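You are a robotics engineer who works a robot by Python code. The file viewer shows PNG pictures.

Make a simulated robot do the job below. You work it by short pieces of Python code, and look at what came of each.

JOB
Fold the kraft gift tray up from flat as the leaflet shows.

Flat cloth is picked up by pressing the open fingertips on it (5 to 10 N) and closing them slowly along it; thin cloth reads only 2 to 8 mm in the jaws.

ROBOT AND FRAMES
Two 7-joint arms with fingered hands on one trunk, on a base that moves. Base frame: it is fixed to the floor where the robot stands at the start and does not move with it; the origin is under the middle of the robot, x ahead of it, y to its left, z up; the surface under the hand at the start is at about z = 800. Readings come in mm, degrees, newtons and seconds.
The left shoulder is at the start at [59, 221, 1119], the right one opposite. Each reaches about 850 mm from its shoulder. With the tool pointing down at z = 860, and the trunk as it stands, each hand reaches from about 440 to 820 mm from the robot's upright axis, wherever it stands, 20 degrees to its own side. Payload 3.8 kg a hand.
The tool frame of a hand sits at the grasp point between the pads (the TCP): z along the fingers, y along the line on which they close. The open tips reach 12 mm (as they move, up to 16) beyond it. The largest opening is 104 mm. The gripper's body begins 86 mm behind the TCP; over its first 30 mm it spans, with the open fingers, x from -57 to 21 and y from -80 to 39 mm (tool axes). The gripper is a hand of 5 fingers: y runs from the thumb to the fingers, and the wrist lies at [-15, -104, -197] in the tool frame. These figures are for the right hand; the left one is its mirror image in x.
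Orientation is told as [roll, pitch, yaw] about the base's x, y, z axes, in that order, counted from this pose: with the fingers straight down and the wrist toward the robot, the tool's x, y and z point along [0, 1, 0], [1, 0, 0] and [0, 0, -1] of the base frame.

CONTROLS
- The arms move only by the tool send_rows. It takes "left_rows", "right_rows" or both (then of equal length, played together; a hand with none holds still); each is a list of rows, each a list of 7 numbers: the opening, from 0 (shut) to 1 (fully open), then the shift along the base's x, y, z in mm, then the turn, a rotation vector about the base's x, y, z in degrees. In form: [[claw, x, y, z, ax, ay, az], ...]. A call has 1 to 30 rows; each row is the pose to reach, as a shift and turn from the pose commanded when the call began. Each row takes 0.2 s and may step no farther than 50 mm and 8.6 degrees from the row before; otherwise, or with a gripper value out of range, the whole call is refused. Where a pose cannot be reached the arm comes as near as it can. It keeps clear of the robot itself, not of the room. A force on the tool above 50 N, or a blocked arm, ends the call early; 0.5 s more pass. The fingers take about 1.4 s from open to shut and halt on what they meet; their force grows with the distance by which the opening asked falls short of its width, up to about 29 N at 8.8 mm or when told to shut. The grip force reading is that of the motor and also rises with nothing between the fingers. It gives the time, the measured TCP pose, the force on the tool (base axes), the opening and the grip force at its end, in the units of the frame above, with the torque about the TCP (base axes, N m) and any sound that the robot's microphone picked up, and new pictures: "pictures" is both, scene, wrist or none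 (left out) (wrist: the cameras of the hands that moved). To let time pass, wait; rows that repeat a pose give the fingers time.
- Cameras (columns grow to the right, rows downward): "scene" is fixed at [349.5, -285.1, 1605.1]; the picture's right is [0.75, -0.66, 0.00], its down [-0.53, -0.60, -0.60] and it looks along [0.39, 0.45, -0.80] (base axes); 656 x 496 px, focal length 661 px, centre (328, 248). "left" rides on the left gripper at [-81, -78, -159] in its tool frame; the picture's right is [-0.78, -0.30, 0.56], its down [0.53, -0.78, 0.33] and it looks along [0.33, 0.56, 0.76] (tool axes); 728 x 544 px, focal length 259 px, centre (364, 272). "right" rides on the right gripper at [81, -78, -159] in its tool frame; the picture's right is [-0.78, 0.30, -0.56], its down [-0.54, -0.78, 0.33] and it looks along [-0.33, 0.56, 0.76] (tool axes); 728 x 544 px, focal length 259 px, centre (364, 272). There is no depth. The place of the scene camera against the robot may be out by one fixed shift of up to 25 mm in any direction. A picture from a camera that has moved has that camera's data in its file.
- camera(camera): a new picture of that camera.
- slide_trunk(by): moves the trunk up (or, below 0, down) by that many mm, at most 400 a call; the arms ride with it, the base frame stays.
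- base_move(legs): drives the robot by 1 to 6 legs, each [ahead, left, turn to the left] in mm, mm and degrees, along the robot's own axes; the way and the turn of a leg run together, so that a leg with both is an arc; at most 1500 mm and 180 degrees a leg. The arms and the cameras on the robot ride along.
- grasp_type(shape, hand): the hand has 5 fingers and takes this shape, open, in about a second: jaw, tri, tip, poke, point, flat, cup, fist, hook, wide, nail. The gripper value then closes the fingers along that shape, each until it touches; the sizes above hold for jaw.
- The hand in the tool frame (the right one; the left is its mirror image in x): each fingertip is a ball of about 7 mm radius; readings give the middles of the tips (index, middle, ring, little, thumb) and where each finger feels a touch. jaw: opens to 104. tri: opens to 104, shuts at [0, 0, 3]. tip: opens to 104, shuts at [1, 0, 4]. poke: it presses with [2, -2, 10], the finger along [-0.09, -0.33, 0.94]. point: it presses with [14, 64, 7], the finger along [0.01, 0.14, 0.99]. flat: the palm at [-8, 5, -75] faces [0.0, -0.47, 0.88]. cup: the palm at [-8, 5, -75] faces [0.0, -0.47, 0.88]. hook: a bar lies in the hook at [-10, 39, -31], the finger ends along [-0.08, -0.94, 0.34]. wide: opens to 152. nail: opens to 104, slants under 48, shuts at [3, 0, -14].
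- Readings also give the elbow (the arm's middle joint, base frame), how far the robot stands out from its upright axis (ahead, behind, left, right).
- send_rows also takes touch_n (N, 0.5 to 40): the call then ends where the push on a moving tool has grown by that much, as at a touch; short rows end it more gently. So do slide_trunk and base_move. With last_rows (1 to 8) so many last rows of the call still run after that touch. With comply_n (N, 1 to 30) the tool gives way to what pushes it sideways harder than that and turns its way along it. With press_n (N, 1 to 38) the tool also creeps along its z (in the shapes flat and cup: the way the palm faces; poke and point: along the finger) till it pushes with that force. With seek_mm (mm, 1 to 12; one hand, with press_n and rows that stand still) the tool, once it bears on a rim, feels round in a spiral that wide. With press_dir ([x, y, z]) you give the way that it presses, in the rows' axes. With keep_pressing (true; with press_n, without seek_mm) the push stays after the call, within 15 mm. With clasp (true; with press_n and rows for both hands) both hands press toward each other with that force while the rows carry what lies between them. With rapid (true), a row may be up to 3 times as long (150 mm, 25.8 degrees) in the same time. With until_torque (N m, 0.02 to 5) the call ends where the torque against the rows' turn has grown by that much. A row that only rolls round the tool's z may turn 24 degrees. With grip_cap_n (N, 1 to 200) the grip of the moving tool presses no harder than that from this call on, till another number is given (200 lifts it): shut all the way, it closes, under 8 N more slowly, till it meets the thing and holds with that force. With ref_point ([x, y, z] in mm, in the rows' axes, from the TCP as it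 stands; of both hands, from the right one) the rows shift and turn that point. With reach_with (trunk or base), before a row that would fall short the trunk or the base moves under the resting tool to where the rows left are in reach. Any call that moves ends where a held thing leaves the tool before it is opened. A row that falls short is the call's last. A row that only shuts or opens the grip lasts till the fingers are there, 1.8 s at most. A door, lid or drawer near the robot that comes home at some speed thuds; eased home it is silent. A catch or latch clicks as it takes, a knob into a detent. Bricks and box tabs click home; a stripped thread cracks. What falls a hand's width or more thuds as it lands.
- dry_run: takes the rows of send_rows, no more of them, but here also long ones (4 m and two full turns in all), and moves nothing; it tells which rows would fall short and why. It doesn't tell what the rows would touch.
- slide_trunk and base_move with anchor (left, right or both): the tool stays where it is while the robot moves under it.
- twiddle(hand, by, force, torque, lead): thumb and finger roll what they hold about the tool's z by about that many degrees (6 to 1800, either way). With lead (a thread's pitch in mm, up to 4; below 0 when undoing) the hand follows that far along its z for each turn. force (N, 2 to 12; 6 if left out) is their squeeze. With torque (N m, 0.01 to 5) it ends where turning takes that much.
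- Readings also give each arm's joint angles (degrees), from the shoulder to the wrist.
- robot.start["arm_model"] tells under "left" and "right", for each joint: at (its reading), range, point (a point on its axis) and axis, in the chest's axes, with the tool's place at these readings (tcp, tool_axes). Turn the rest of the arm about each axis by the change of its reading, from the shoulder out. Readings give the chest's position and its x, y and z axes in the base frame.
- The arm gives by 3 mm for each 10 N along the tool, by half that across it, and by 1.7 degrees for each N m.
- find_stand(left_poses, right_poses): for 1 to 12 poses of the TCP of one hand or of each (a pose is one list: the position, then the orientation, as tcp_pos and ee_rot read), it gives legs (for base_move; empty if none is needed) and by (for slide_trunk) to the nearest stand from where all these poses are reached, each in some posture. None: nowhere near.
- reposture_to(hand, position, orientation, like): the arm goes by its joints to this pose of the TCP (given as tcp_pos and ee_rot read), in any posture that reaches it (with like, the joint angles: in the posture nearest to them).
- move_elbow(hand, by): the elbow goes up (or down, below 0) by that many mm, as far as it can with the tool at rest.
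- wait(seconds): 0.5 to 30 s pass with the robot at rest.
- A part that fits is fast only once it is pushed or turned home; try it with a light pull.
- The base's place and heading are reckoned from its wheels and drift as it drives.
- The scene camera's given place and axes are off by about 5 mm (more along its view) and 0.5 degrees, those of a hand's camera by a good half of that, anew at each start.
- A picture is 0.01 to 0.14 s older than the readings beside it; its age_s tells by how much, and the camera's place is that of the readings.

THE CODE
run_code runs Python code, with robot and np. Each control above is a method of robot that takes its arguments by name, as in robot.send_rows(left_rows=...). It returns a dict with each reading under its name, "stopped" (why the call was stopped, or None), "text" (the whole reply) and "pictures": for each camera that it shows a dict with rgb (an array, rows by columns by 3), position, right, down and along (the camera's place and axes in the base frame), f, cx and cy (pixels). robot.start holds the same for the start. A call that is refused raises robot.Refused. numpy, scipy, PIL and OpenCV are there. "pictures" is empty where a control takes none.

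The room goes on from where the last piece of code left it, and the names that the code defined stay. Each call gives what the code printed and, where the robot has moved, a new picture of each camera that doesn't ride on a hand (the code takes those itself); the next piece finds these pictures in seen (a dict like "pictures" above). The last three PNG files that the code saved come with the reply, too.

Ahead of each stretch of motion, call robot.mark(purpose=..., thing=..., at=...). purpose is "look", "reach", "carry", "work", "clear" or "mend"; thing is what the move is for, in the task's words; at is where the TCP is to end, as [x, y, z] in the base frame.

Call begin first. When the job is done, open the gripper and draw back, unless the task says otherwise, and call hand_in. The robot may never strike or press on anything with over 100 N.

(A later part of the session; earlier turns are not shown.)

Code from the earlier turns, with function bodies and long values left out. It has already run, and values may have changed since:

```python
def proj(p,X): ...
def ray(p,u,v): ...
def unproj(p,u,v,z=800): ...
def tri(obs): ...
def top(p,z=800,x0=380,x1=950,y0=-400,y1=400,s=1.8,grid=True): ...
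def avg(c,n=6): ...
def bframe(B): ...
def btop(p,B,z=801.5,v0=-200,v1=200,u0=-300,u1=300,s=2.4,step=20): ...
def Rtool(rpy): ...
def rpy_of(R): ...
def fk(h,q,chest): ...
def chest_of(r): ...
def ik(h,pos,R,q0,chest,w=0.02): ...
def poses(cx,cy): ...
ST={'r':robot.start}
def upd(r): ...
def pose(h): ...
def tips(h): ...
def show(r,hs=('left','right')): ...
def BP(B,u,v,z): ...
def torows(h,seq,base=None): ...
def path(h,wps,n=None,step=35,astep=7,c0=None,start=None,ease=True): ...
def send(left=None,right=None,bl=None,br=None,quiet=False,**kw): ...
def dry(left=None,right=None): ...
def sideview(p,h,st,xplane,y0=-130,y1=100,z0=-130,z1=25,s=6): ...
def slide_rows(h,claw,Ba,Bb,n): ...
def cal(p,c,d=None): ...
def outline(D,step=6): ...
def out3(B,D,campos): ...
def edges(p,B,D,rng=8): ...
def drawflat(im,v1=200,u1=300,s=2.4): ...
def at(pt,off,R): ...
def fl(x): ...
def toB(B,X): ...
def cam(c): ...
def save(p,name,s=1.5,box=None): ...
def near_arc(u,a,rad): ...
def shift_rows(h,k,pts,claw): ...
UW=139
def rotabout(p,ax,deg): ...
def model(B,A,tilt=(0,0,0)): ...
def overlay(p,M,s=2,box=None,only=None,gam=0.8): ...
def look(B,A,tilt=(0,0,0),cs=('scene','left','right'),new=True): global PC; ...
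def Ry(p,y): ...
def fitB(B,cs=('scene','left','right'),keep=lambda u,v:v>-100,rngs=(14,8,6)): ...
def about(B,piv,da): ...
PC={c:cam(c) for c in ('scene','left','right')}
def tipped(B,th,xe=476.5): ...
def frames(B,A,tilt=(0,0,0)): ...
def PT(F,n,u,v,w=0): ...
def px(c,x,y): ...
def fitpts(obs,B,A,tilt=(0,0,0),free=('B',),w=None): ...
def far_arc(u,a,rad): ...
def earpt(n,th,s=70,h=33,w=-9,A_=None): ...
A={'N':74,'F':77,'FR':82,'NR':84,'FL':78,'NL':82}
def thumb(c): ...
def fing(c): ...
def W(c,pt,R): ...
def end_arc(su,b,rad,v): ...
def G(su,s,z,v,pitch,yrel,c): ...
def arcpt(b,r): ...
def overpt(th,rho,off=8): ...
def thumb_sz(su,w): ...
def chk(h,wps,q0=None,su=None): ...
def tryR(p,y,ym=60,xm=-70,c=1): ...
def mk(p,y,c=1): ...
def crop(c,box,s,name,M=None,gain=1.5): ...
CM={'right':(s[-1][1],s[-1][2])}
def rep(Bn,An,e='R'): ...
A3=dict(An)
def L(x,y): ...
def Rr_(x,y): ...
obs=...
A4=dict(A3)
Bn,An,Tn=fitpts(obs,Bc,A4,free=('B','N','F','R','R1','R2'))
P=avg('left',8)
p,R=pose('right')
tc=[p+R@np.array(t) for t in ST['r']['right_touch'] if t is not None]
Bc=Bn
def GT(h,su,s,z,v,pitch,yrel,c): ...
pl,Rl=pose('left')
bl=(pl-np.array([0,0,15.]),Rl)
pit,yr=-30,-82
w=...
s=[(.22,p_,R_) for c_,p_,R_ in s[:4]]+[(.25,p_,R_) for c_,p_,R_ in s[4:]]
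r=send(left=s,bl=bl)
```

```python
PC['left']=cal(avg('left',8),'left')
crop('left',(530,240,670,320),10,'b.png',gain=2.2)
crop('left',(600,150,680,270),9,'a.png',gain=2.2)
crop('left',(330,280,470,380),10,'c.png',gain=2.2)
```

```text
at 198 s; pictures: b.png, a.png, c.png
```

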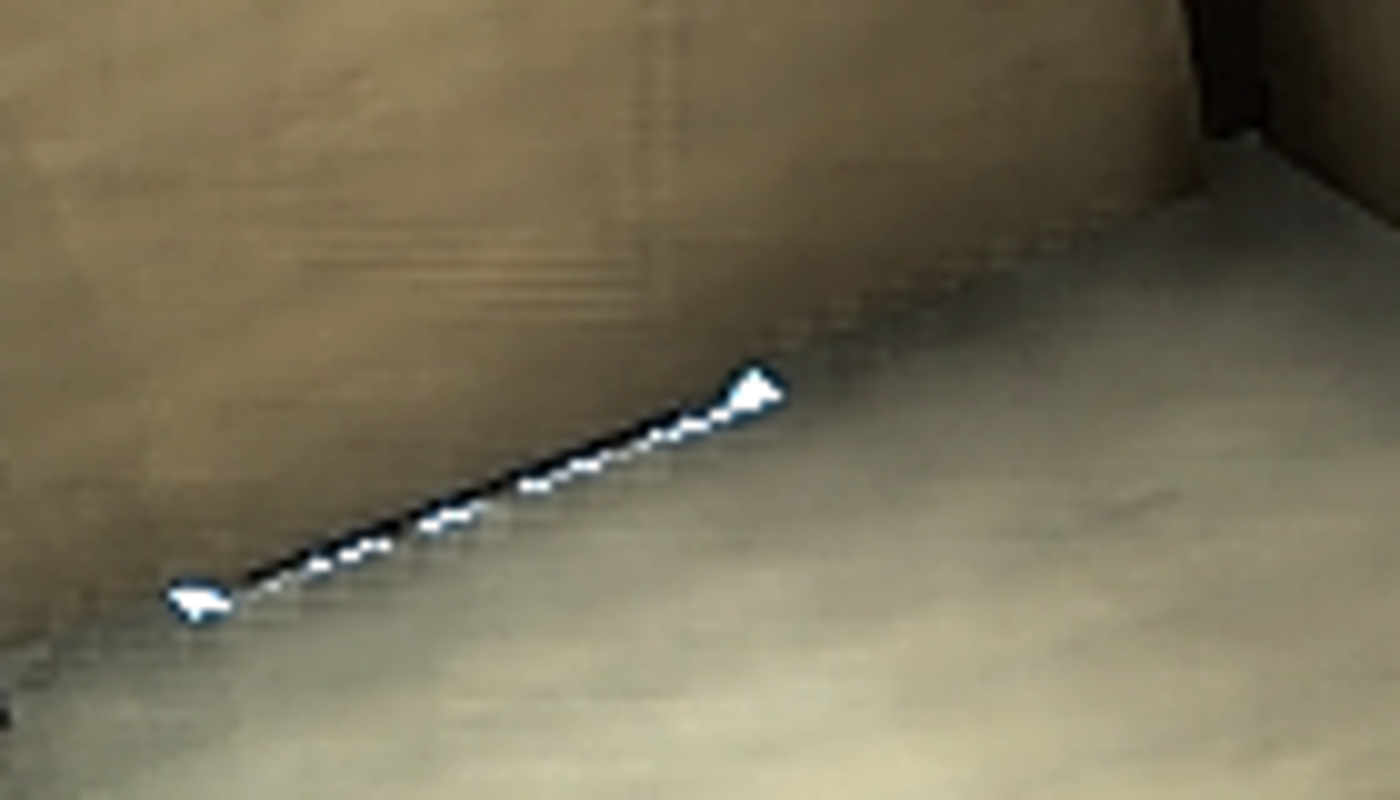

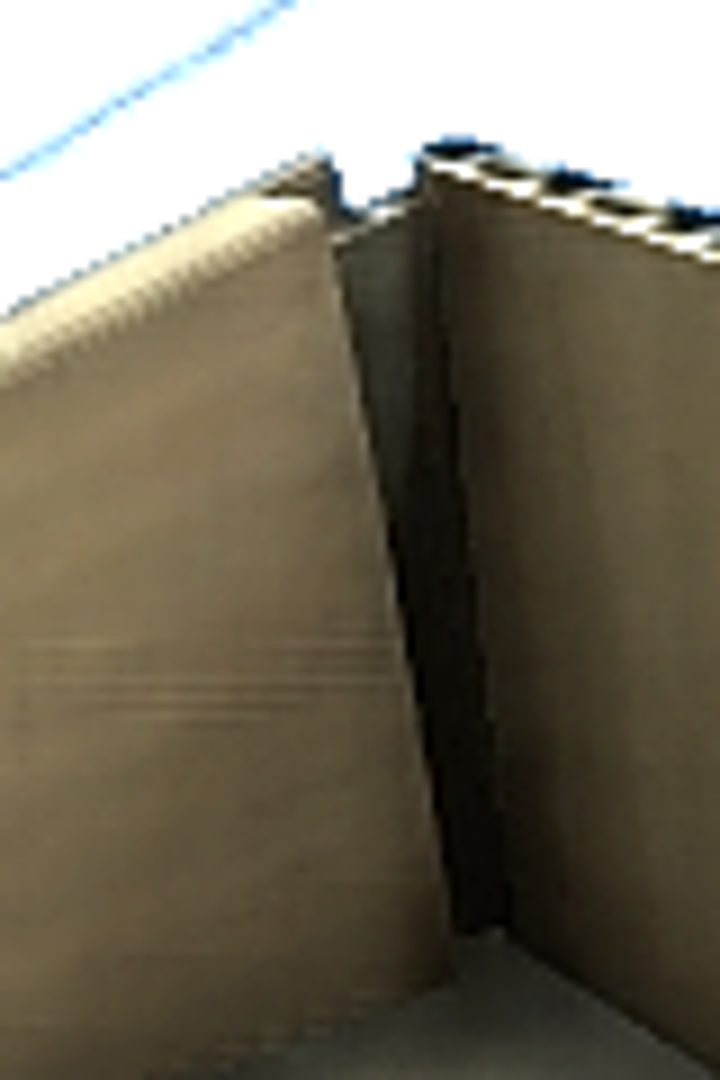

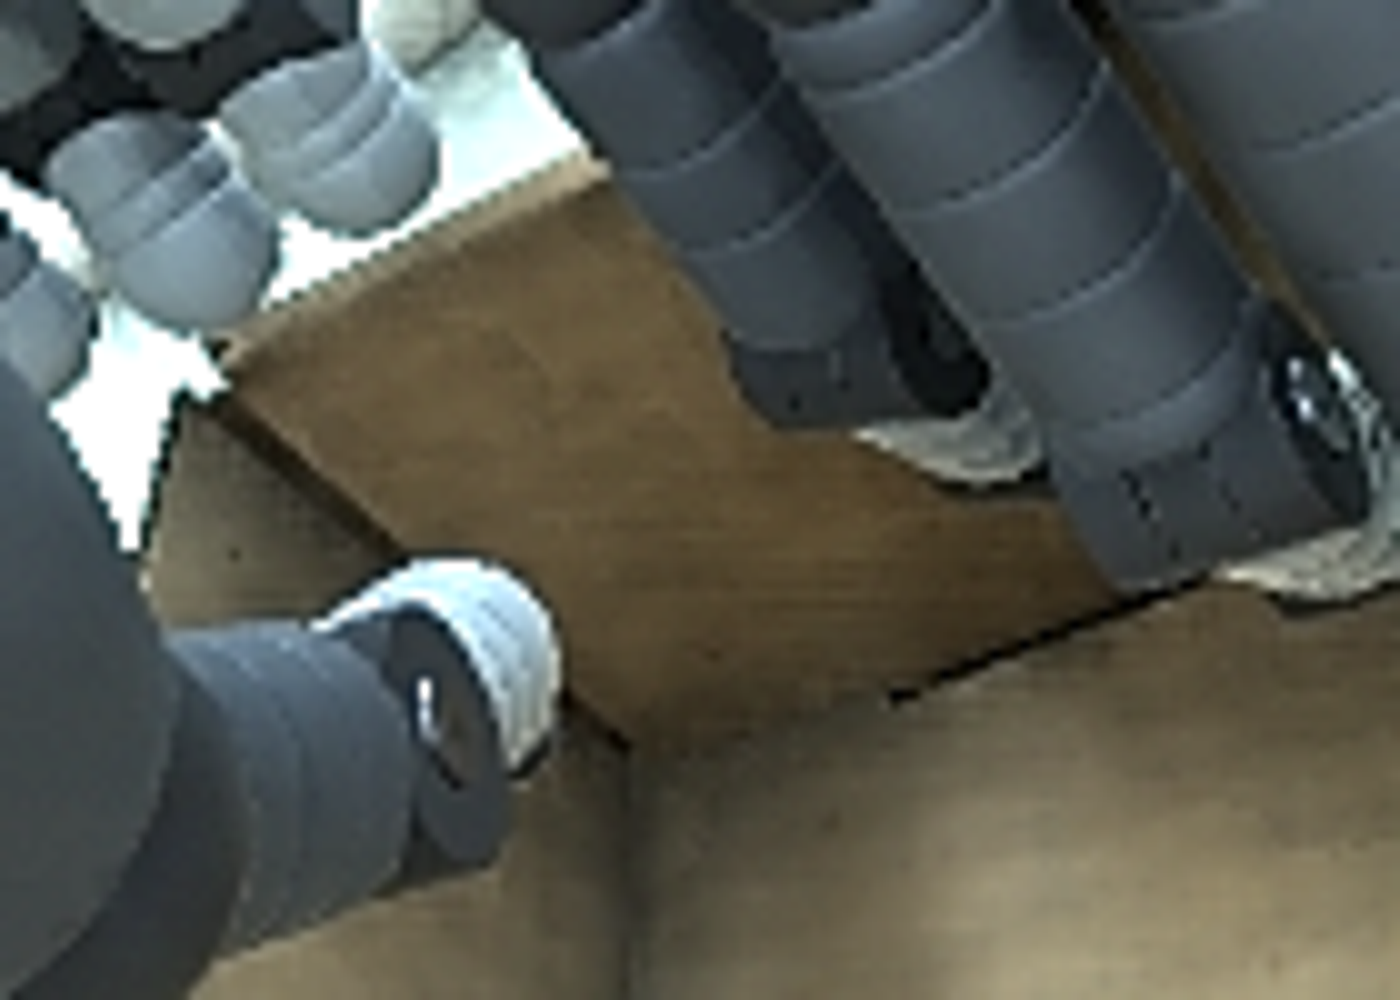

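```python
eu=BP(Bc,1,0,0)-BP(Bc,0,0,0)
d=-2*eu
robot.mark(purpose='work',thing='press the top of the right inner wall down, tabs into their slots',at=fl(pose('left')[0]+d+[0,0,-7]))
r=upd(robot.send_rows(left_rows=[[.25,d[0],d[1],-2,0,0,0],[.25,d[0],d[1],-4,0,0,0],[.25,d[0],d[1],-4,0,0,0]],press_n=15,press_dir=[0,0,-1])); show(r)
print(np.round(toB(Bc,tips('left'))+[139,0,-802],1))
PC['left']=cal(avg('left',6),'left'); PC['right']=cal(avg('right',2),'right')
crop('left',(520,150,680,330),7,'b.png',gain=2.2)
crop('left',(330,280,470,380),10,'c.png',gain=2.2)
```

```text
t 199.7 stopped: None
  left [592.3, -80.9, 866.3] [0.7, -30.5, -91.9] F [-2.9, 1.7, 14.0] T [-0.31, -0.17, -0.05] w 27.4 gf 0.1 q [63.7, 5.7, -37.9, 52.1, 96.5, -71.1, -74.5]
  right [503.8, -92.7, 817.3] [-0.3, 2.9, 81.5] F [-0.5, 1.8, 9.9] T [0.07, 0.04, 0.07] w 8.0 gf 18.0 q [107.8, 43.4, -117.5, 95.8, -59.6, 40.7, 132.5]
  | left_touch: [[-5.5, 16.6, 9.1], [13.8, 18.7, 11.2], -, -, -]
  | right_touch: [[8.1, 7.2, 4.4], [-10.9, 6.3, 3.6], [-27.1, 5.4, -1.0], [-42.7, 5.4, -12.2], [0.1, -2.7, 1.7]]
  | left joints allow a turn about the tool's z of: [20.0, -190.0]
  | heard: click, click
[[  7.2  75.6  71.5]
 [  7.7  93.1  73. ]
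 [ 12.8 108.1  75.8]
 [ 20.3 123.5  86.6]
 [ 44.2  77.3  51.1]]
at 200 s; pictures: scene, b.png, c.png
```

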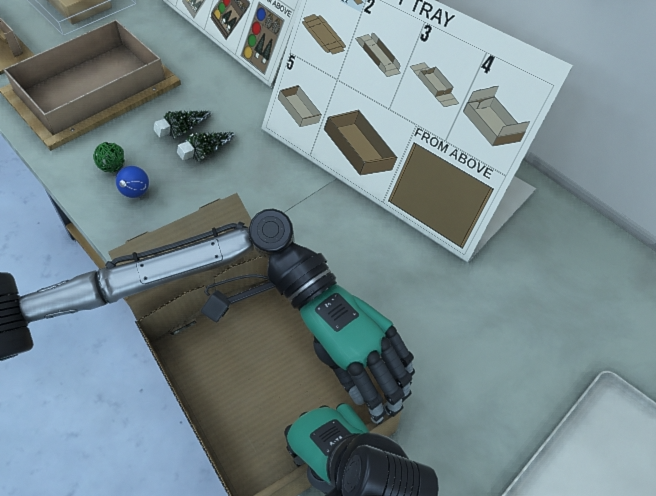

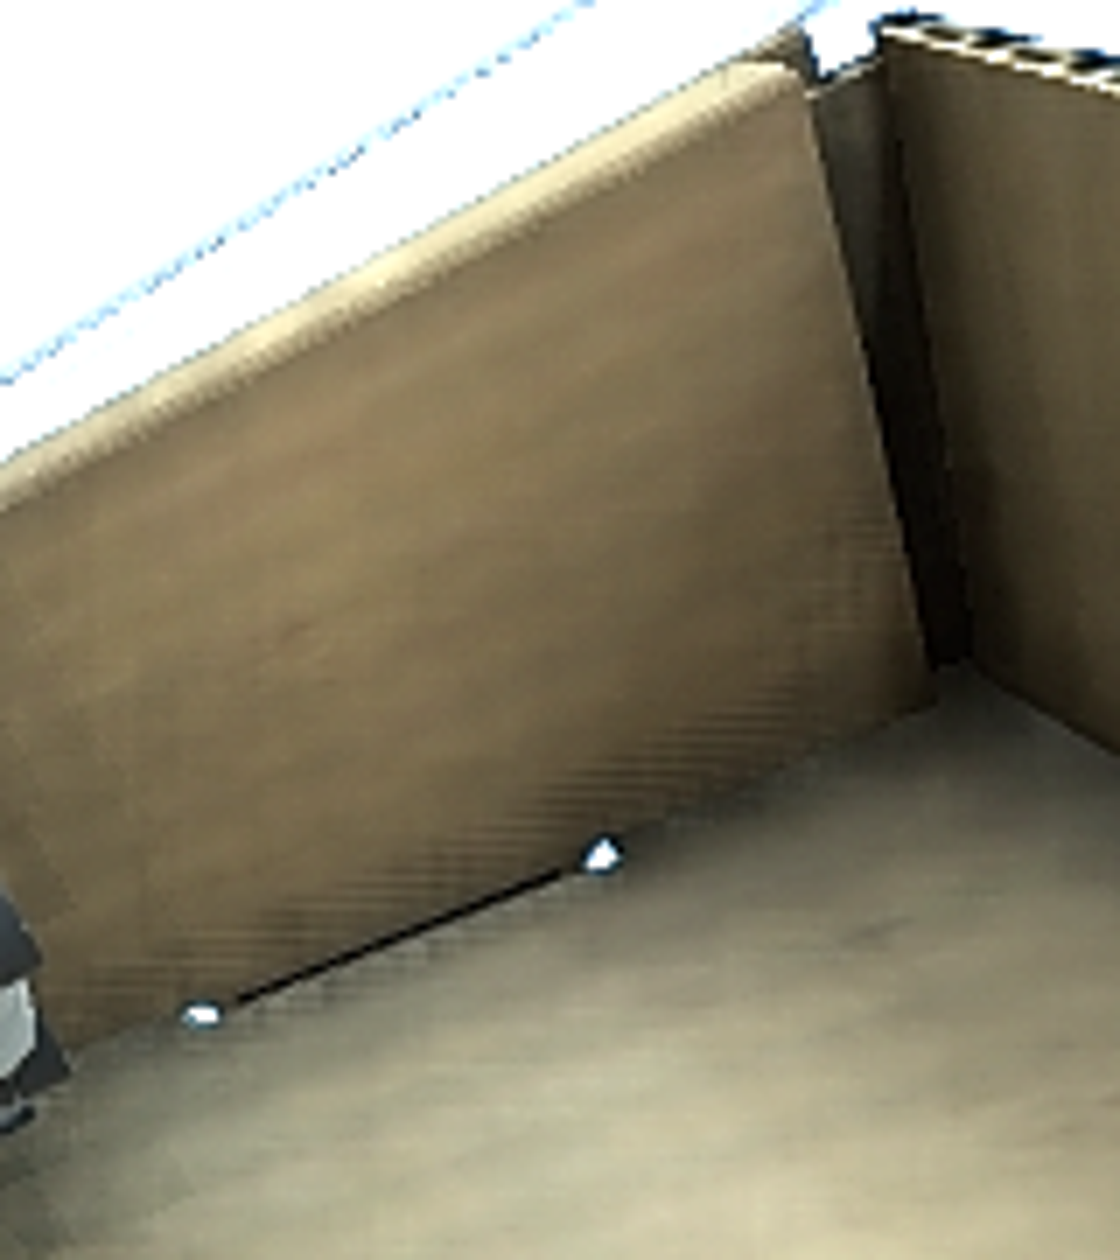

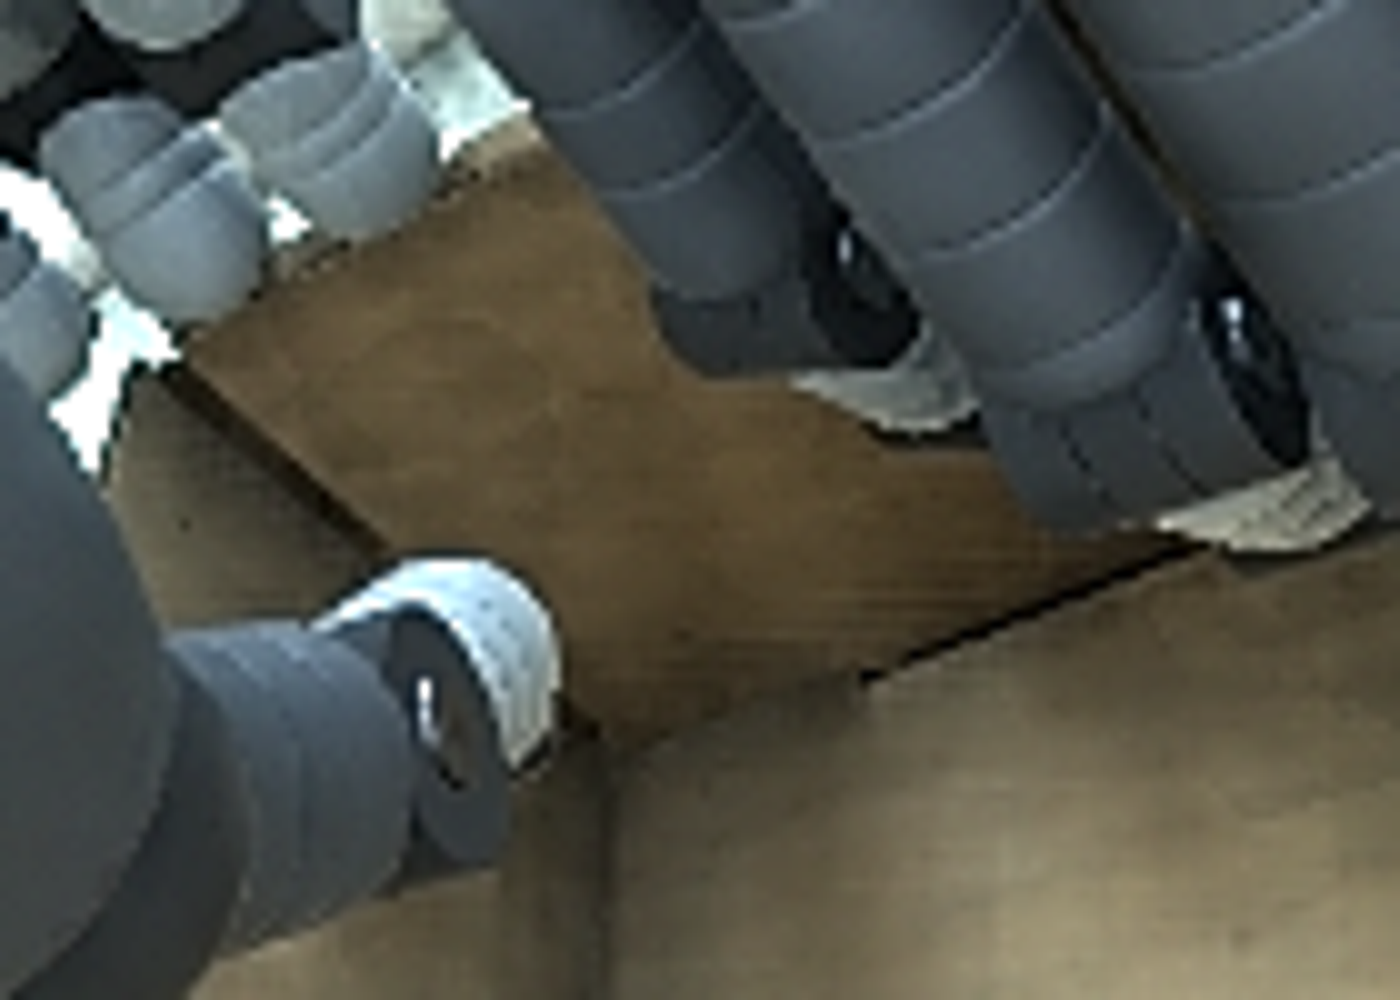

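```python
A.update(R=90,R1=88,R2=91,NR=90,FR=90,N=86.2,F=86.3,L=37.5,L1=0,L2=0,NL=86,FL=81)
pl,Rl=pose('left'); bl=(pl-np.array([0,0,8.]),Rl)
pr,Rr=pose('right'); br=(pr-np.array([0,0,6.]),Rr)
su=1
wl=[GT('left',-1,22,98,76,-29,-80,.25),(.3,BP(Bc,40,35,935),Ry(-25,Bc[2]-68)),G(1,-85,130,-15,-30,58,.5),G(1,-124,98,-22,-35,55,.7),G(1,-120,66,-22,-35,55,.7)]
L1=path('left',wl,c0=.25,start=bl,step=32)
n=len(L1)
YR=72
wr=[(.25,pr+np.array([0,0,35]),Ry(2,Bc[2]+89)),(.25,BP(Bc,-128,-6,890),Ry(0,Bc[2]+85)),(.22,BP(Bc,-75,-2,885),Ry(0,Bc[2]+YR+3)),(.22,BP(Bc,-55,0,850),Ry(0,Bc[2]+YR)),(.22,BP(Bc,-55,0,820),Ry(0,Bc[2]+YR))]
R1=[(.25,pr,Rr),(.25,pr+np.array([0,0,3.]),Rr)]+path('right',wr,c0=.25,n=n-2,start=(pr+np.array([0,0,3.]),Rr))
R1=[(.25 if i<n-6 else .22,p_,R_) for i,(c_,p_,R_) in enumerate(R1)]
for a,b in zip(L1,R1): print(np.round(toB(Bc,a[1])),round(a[0],2),thumb_sz(1,a),'|',np.round(toB(Bc,b[1])),round(b[0],2))
print(robot.dry_run(left_rows=torows('left',L1,bl),right_rows=torows('right',R1,br))['text'].split('\n')[0])
liftL=[G(1,-98,62,-22,-35,55,.7),G(1,*arcpt(50,115),-20,-35,66,.7),G(1,*arcpt(66,115),-17,-34,79,.7),G(1,*arcpt(80,115),-14,-33,88,.7),G(1,*overpt(8,46),-14,-33,90,.7)]
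rollL=[G(1,a,b,-14,p,90,c) for a,b,p,c in[(17,111,-33,.67),(36,98,-31,.62),(49,73,-28,.52),(48,48,-17,.44),(40,28,-7,.34),(31,16,3,.24),(9,14,0,0),(2,18,-6,0)]]
print(robot.dry_run(left_rows=torows('left',L1+liftL+rollL,bl))['text'].split('\n')[0])
q=chk('left',wl+liftL+rollL,su=1)
```

```text
[-105.   79.  879.] 0.25 [228.  65.  77.] | [-137.   -6.  817.] 0.25
[-94.  78. 896.] 0.25 [217.  82.  75.] | [-137.   -6.  820.] 0.25
[-75.  73. 908.] 0.26 [197.  94.  70.] | [-137.   -6.  829.] 0.25
[-47.  64. 920.] 0.27 [169. 106.  60.] | [-137.   -6.  840.] 0.25
[-12.  52. 929.] 0.28 [133. 115.  47.] | [-137.   -6.  853.] 0.25
[ 26.  39. 935.] 0.3 [ 94. 120.  33.] | [-136.   -6.  870.] 0.25
[ 64.  28. 935.] 0.32 [ 56. 120.  20.] | [-131.   -6.  887.] 0.25
[103.  17. 934.] 0.36 [ 16. 118.   7.] | [-122.   -6.  890.] 0.25
[143.   5. 932.] 0.39 [-25. 115.  -5.] | [-104.   -4.  889.] 0.25
[181.  -6. 929.] 0.43 [-64. 110. -17.] | [-83.  -3. 887.] 0.25
[216. -15. 925.] 0.46 [-100.  105.  -28.] | [-70.  -2. 882.] 0.22
[246. -24. 920.] 0.49 [-130.   99.  -38.] | [-60.  -1. 868.] 0.22
[274. -32. 909.] 0.57 [-160.   85.  -48.] | [-55.  -0. 852.] 0.22
[295. -38. 887.] 0.66 [-184.   60.  -56.] | [-55.   0. 840.] 0.22
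[297. -39. 867.] 0.7 [-186.   37.  -59.] | [-55.   0. 829.] 0.22
[293. -39. 846.] 0.7 [-183.   17.  -58.] | [-55.   0. 820.] 0.22
every row is in reach
every row is in reach
[594. -66. 894.] 0.25 q [ 64.   9. -38.  59.  95. -71. -67.] err 0.0 0.0 elbow [307. 250. 972.] thumb [219.  79.  76.]
[573.  76. 935.] 0.3 q [ 55.  31. -29.  86.  94. -72. -50.] err 0.0 0.0 elbow [257. 361. 960.] thumb [ 80. 121.  28.]
[546. 296. 919.] 0.5 q [ 36.  48.  -4.  82. 108. -80. -66.] err 0.0 0.0 elbow [170. 435. 957.] thumb [-138.   98.  -40.]
[541. 342. 878.] 0.7 q [ 30.  46.   2.  74. 112. -81. -76.] err 0.0 0.0 elbow [154. 433. 944.] thumb [-187.   49.  -58.]
[540. 338. 846.] 0.7 q [ 29.  44.   1.  71. 112. -81. -80.] err 0.0 0.0 elbow [153. 426. 935.] thumb [-183.   17.  -58.]
[537. 316. 842.] 0.7 q [ 26.  43.   1.  76. 111. -78. -79.] err 0.0 0.0 elbow [144. 422. 927.] thumb [-161.   13.  -58.]
[542. 293. 868.] 0.7 q [ 38.  42.  -5.  69. 111. -88. -80.] err 0.0 0.0 elbow [187. 413. 942.] thumb [-142.   39.  -44.]
[549. 266. 886.] 0.7 q [  52.   37.  -13.   57.  108. -100.  -84.] err 0.0 0.0 elbow [238. 390. 965.] thumb [-120.   57.  -25.]
[554. 238. 895.] 0.7 q [  61.   32.  -18.   49.  105. -107.  -88.] err 0.0 0.0 elbow [271. 367. 984.] thumb [-94.  67. -10.]
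[552. 219. 898.] 0.7 q [  61.   30.  -19.   51.  105. -107.  -87.] err 0.0 0.0 elbow [274. 360. 982.] thumb [-75.  70.  -8.]
[549. 200. 893.] 0.67 q [  58.   29.  -19.   55.  106. -105.  -85.] err 0.0 0.0 elbow [269. 357. 972.] thumb [-54.  66.  -8.]
[546. 180. 883.] 0.62 q [  56.   29.  -20.   59.  104. -102.  -83.] err 0.0 0.0 elbow [264. 353. 962.] thumb [-32.  58.  -8.]
[543. 163. 862.] 0.52 q [ 54.  28. -22.  62. 101. -99. -83.] err 0.0 0.0 elbow [260. 349. 954.] thumb [-12.  42.  -8.]
[543. 162. 845.] 0.44 q [ 55.  29. -26.  68.  94. -96. -80.] err 0.0 0.0 elbow [259. 353. 956.] thumb [-10.  32.  -8.]
[544. 166. 831.] 0.34 q [ 56.  30. -31.  72.  87. -95. -76.] err 0.0 0.0 elbow [261. 355. 960.] thumb [-10.  23.  -8.]
[544. 169. 823.] 0.24 q [ 57.  31. -35.  75.  80. -95. -72.] err 0.0 0.0 elbow [265. 355. 965.] thumb [-8. 19. -8.]
[546. 178. 820.] 0 q [ 57.  31. -33.  73.  82. -95. -75.] err 0.0 0.0 elbow [262. 358. 964.] thumb [-6. 15. -8.]
[547. 186. 823.] 0 q [ 56.  31. -30.  69.  87. -96. -79.] err 0.0 0.0 elbow [260. 360. 962.] thumb [-13.  18.  -8.]
at 200 s; pictures: scene
```

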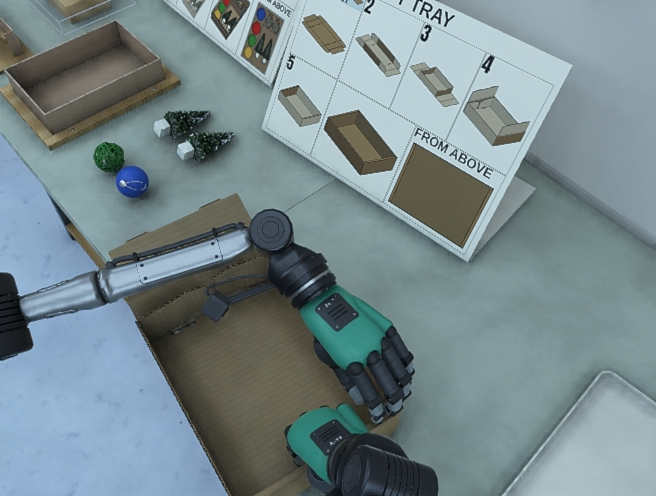

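```python
robot.mark(purpose='reach',thing='left end flap (left hand); tray floor (right hand holds it)',at=fl(L1[-1][1]))
r=send(left=L1,right=R1,bl=bl,br=br)
if r['stopped'] is None:
    robot.mark(purpose='work',thing='hold the tray floor down',at=fl(BP(Bc,-55,0,813)))
    r=upd(robot.send_rows(right_rows=[[.22,0,0,-3,0,0,0],[.22,0,0,-6,0,0,0]],press_n=22,keep_pressing=True)); show(r)
print(np.round(toB(Bc,tips('left'))*[-1,1,1]+[139,0,-802],1))
look(Bc,A)
```

```text
t 204.1 stopped: None
  left [539.5, 336.6, 844.9] [-1.1, -34.1, -63.7] F [0.1, -0.2, 0.1] T [-0.02, 0.01, 0.03] w 72.6 gf 0.0 q [28.6, 47.5, -2.6, 72.1, 115.2, -78.3, -79.9]
  right [521.8, -14.6, 821.0] [0.3, 0.2, 62.7] F [-0.7, 1.2, 0.9] T [0.01, 0.0, -0.01] w 22.5 gf 0.0 q [115.1, 30.3, -126.4, 97.1, -73.6, 24.0, 172.8]
  | left joints allow a turn about the tool's z of: [100.0, -60.0]
  | right joints allow a turn about the tool's z of: [0.0, -340.0]
t 205.1 stopped: None
  left [537.6, 336.1, 844.2] [-1.0, -34.1, -63.6] F [-0.7, 1.0, -0.7] T [0.0, 0.03, 0.0] w 72.6 gf 0.1 q [28.5, 47.5, -2.6, 72.1, 115.1, -78.3, -80.0]
  right [522.9, -11.3, 815.3] [0.2, 0.1, 62.7] F [-2.9, -1.8, 22.4] T [-0.31, 0.3, -0.02] w 24.8 gf 0.0 q [114.0, 29.5, -126.4, 95.9, -73.7, 23.5, 172.5]
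  | right_still pressing with: 22
  | right_touch: [[9.1, 19.6, 12.2], [-5.7, 15.4, 11.5], -, -, [3.7, -24.0, 11.7]]
  | right joints allow a turn about the tool's z of: [0.0, -110.0]
[[-118.8  -23.7   63.2]
 [-128.1  -10.2   62.8]
 [-137.9    2.9   66.1]
 [-152.7   11.8   77.5]
 [-180.5  -61.3   14.5]]
at 205 s; pictures: scene, scene.png, left.png, right.png
```

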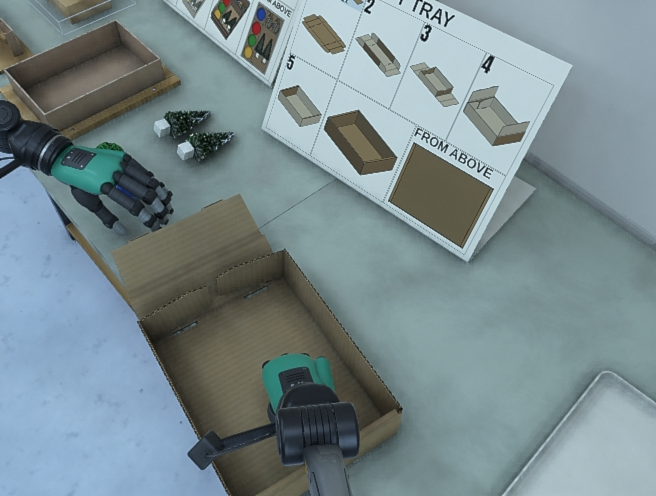

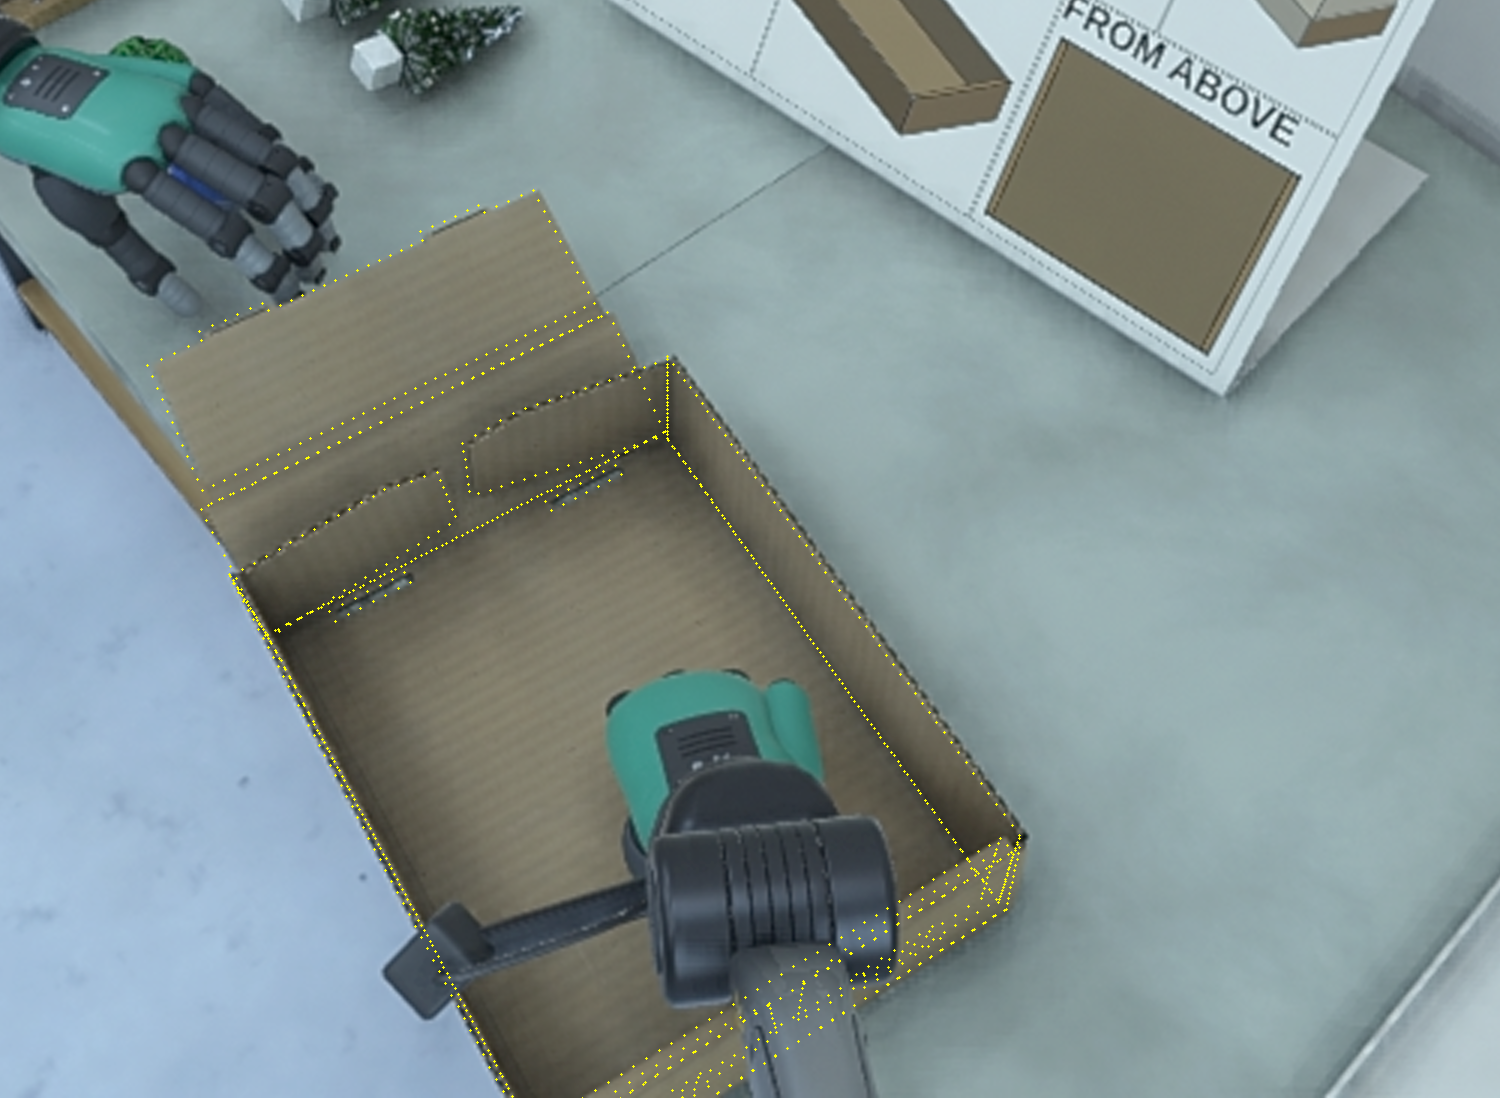

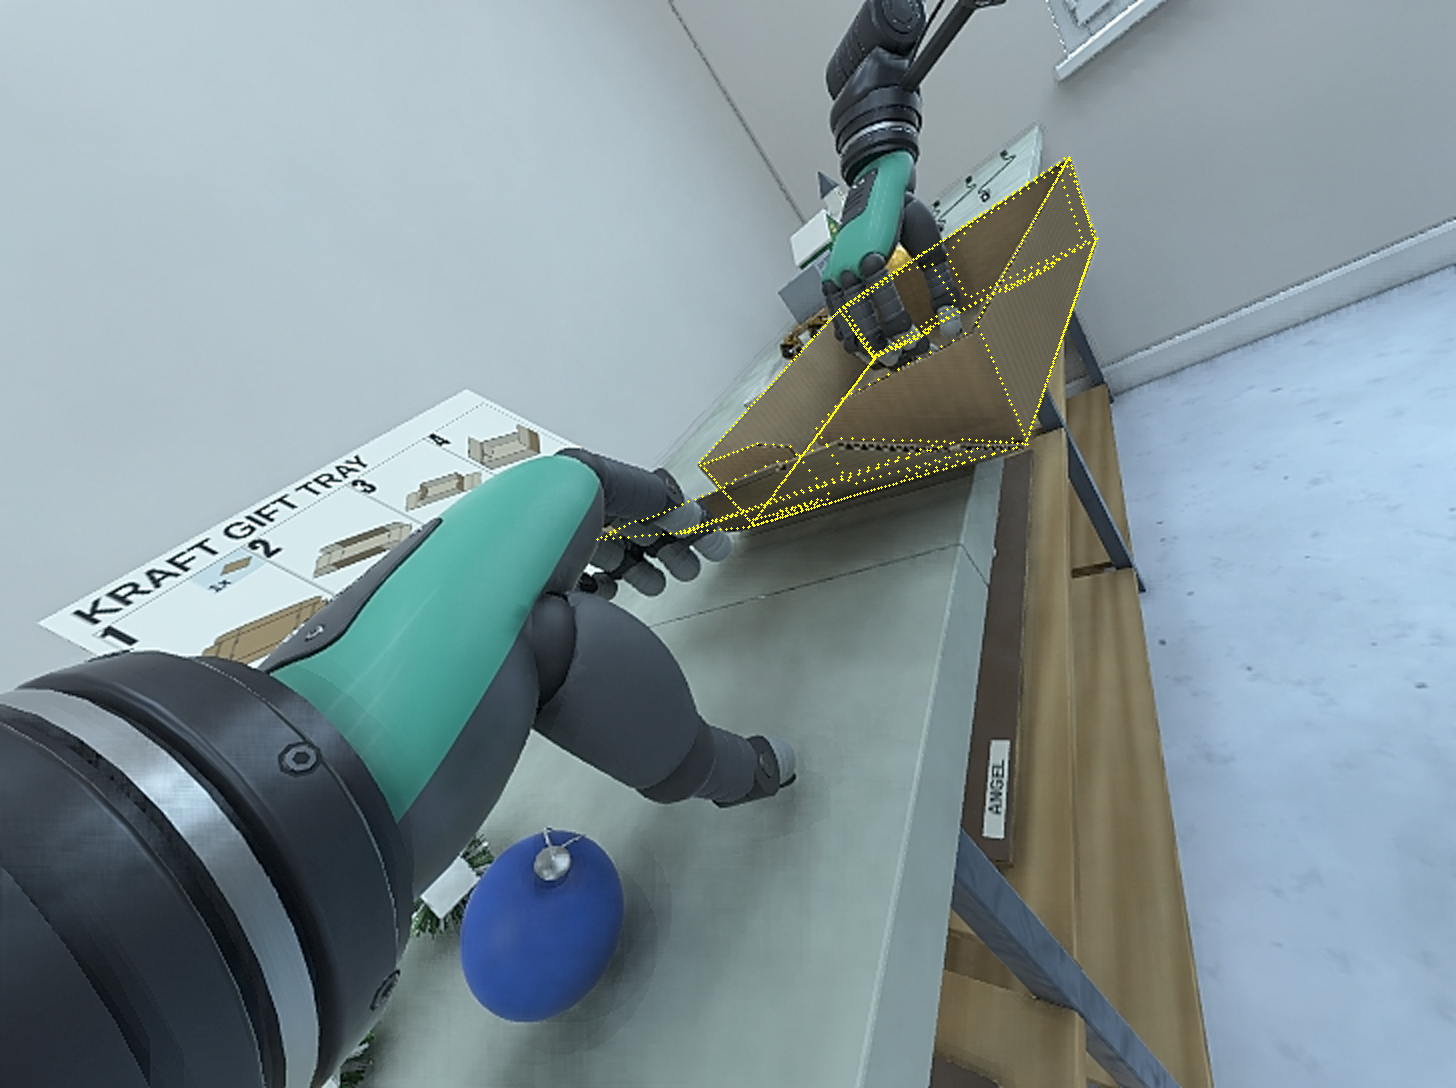

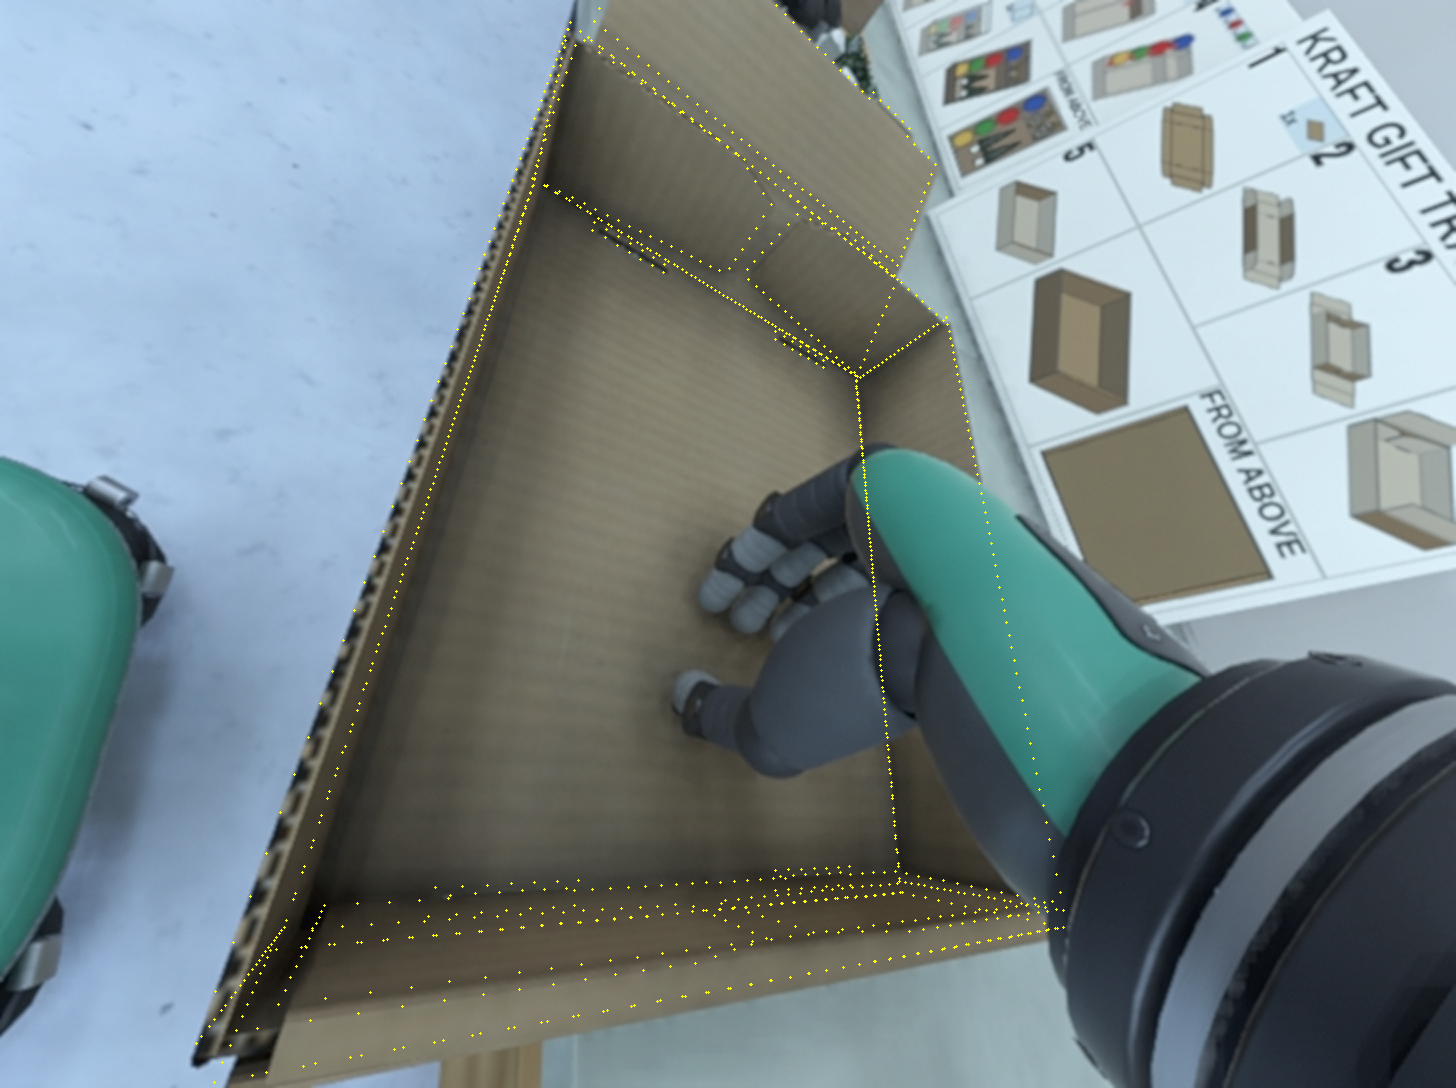

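```python
Bc=(Bc[0]+0.8,Bc[1]-0.5,Bc[2])
su=1
w=[G(1,-98,62,-22,-35,55,.7),G(1,*arcpt(50,115),-20,-35,66,.7),G(1,*arcpt(66,115),-17,-34,79,.7),G(1,*arcpt(80,116),-14,-33,88,.7),G(1,*overpt(8,46),-14,-33,90,.7)]
s1=path('left',w,c0=.7,n=13)
s2=[G(1,a,b,-14,p,90,c) for a,b,p,c in[(7,114,-33,.7),(17,111,-33,.67),(26,106,-32,.64),(34,99,-31,.61),(40,91,-30,.58),(44,82,-29,.55),(46,72,-28,.52)]]
s=s1+s2
for x in s2: print(thumb_sz(1,x),end=' ')
t=dry(left=s)['text']
if 'every row' in t:
    base=pose('left')
    robot.mark(purpose='work',thing='fold the left end wall up and its inner wall over',at=fl(s[-1][1]))
    r=send(left=s); CM['left']=(s[-1][1],s[-1][2]) if r['stopped'] is None else pose('left')
    print(r['left_fingertips']); print(np.round(toB(Bc,tips('left'))*[-1,1,1]+[139,0,-802],1))
    A3=dict(A); A3.update(L=92,L1=46,L2=42,NL=92,FL=92)
    look(Bc,A3)
```

```text
[-67.  67.  -8.] [-54.  66.  -8.] [-43.  64.  -8.] [-33.  60.  -8.] [-25.  55.  -8.] [-19.  48.  -8.] [-15.  41.  -8.] every row is in reach
left fingertips at the last pose, as now bent (base frame): [[534.0, 128.0, 878.0], [551.0, 125.0, 878.0], [568.0, 123.0, 881.0], [584.0, 126.0, 894.0], [553.0, 203.0, 838.0]]
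t 209.6 stopped: None
  left [545.2, 165.4, 864.6] [0.4, -28.1, -99.3] F [-0.6, 2.2, 3.1] T [-0.12, -0.01, -0.04] w 45.8 gf 0.0 q [55.9, 30.6, -26.3, 61.7, 105.8, -96.9, -83.9]
  right [523.1, -11.0, 814.2] [0.0, -0.2, 62.6] F [-2.1, -1.5, 21.2] T [-0.09, 0.19, 0.04] w 22.8 gf 1.2 q [113.8, 29.6, -126.5, 96.0, -73.9, 23.0, 172.5]
  | left_touch: [[-8.7, 30.3, 10.5], [8.9, 30.1, 11.0], -, -, -]
  | right_still pressing with: 22
  | right_touch: [[10.0, 14.1, 10.5], [-8.1, 13.9, 11.4], -, -, [3.7, -16.4, 11.0]]
  | left joints allow a turn about the tool's z of: [80.0, -250.0]
[[-6.1, 30.5, 4.2], [11.0, 32.4, 2.4], [27.0, 34.0, 1.5], [42.9, 36.1, -11.3], [-0.3, -24.8, 2.1]]
[[ 43.5 -13.5  73.2]
 [ 44.3   3.6  75.8]
 [ 45.3  19.6  77.5]
 [ 41.1  35.4  89.8]
 [ -6.3  -7.6  49.1]]
at 210 s; pictures: scene, scene.png, left.png, right.png
```

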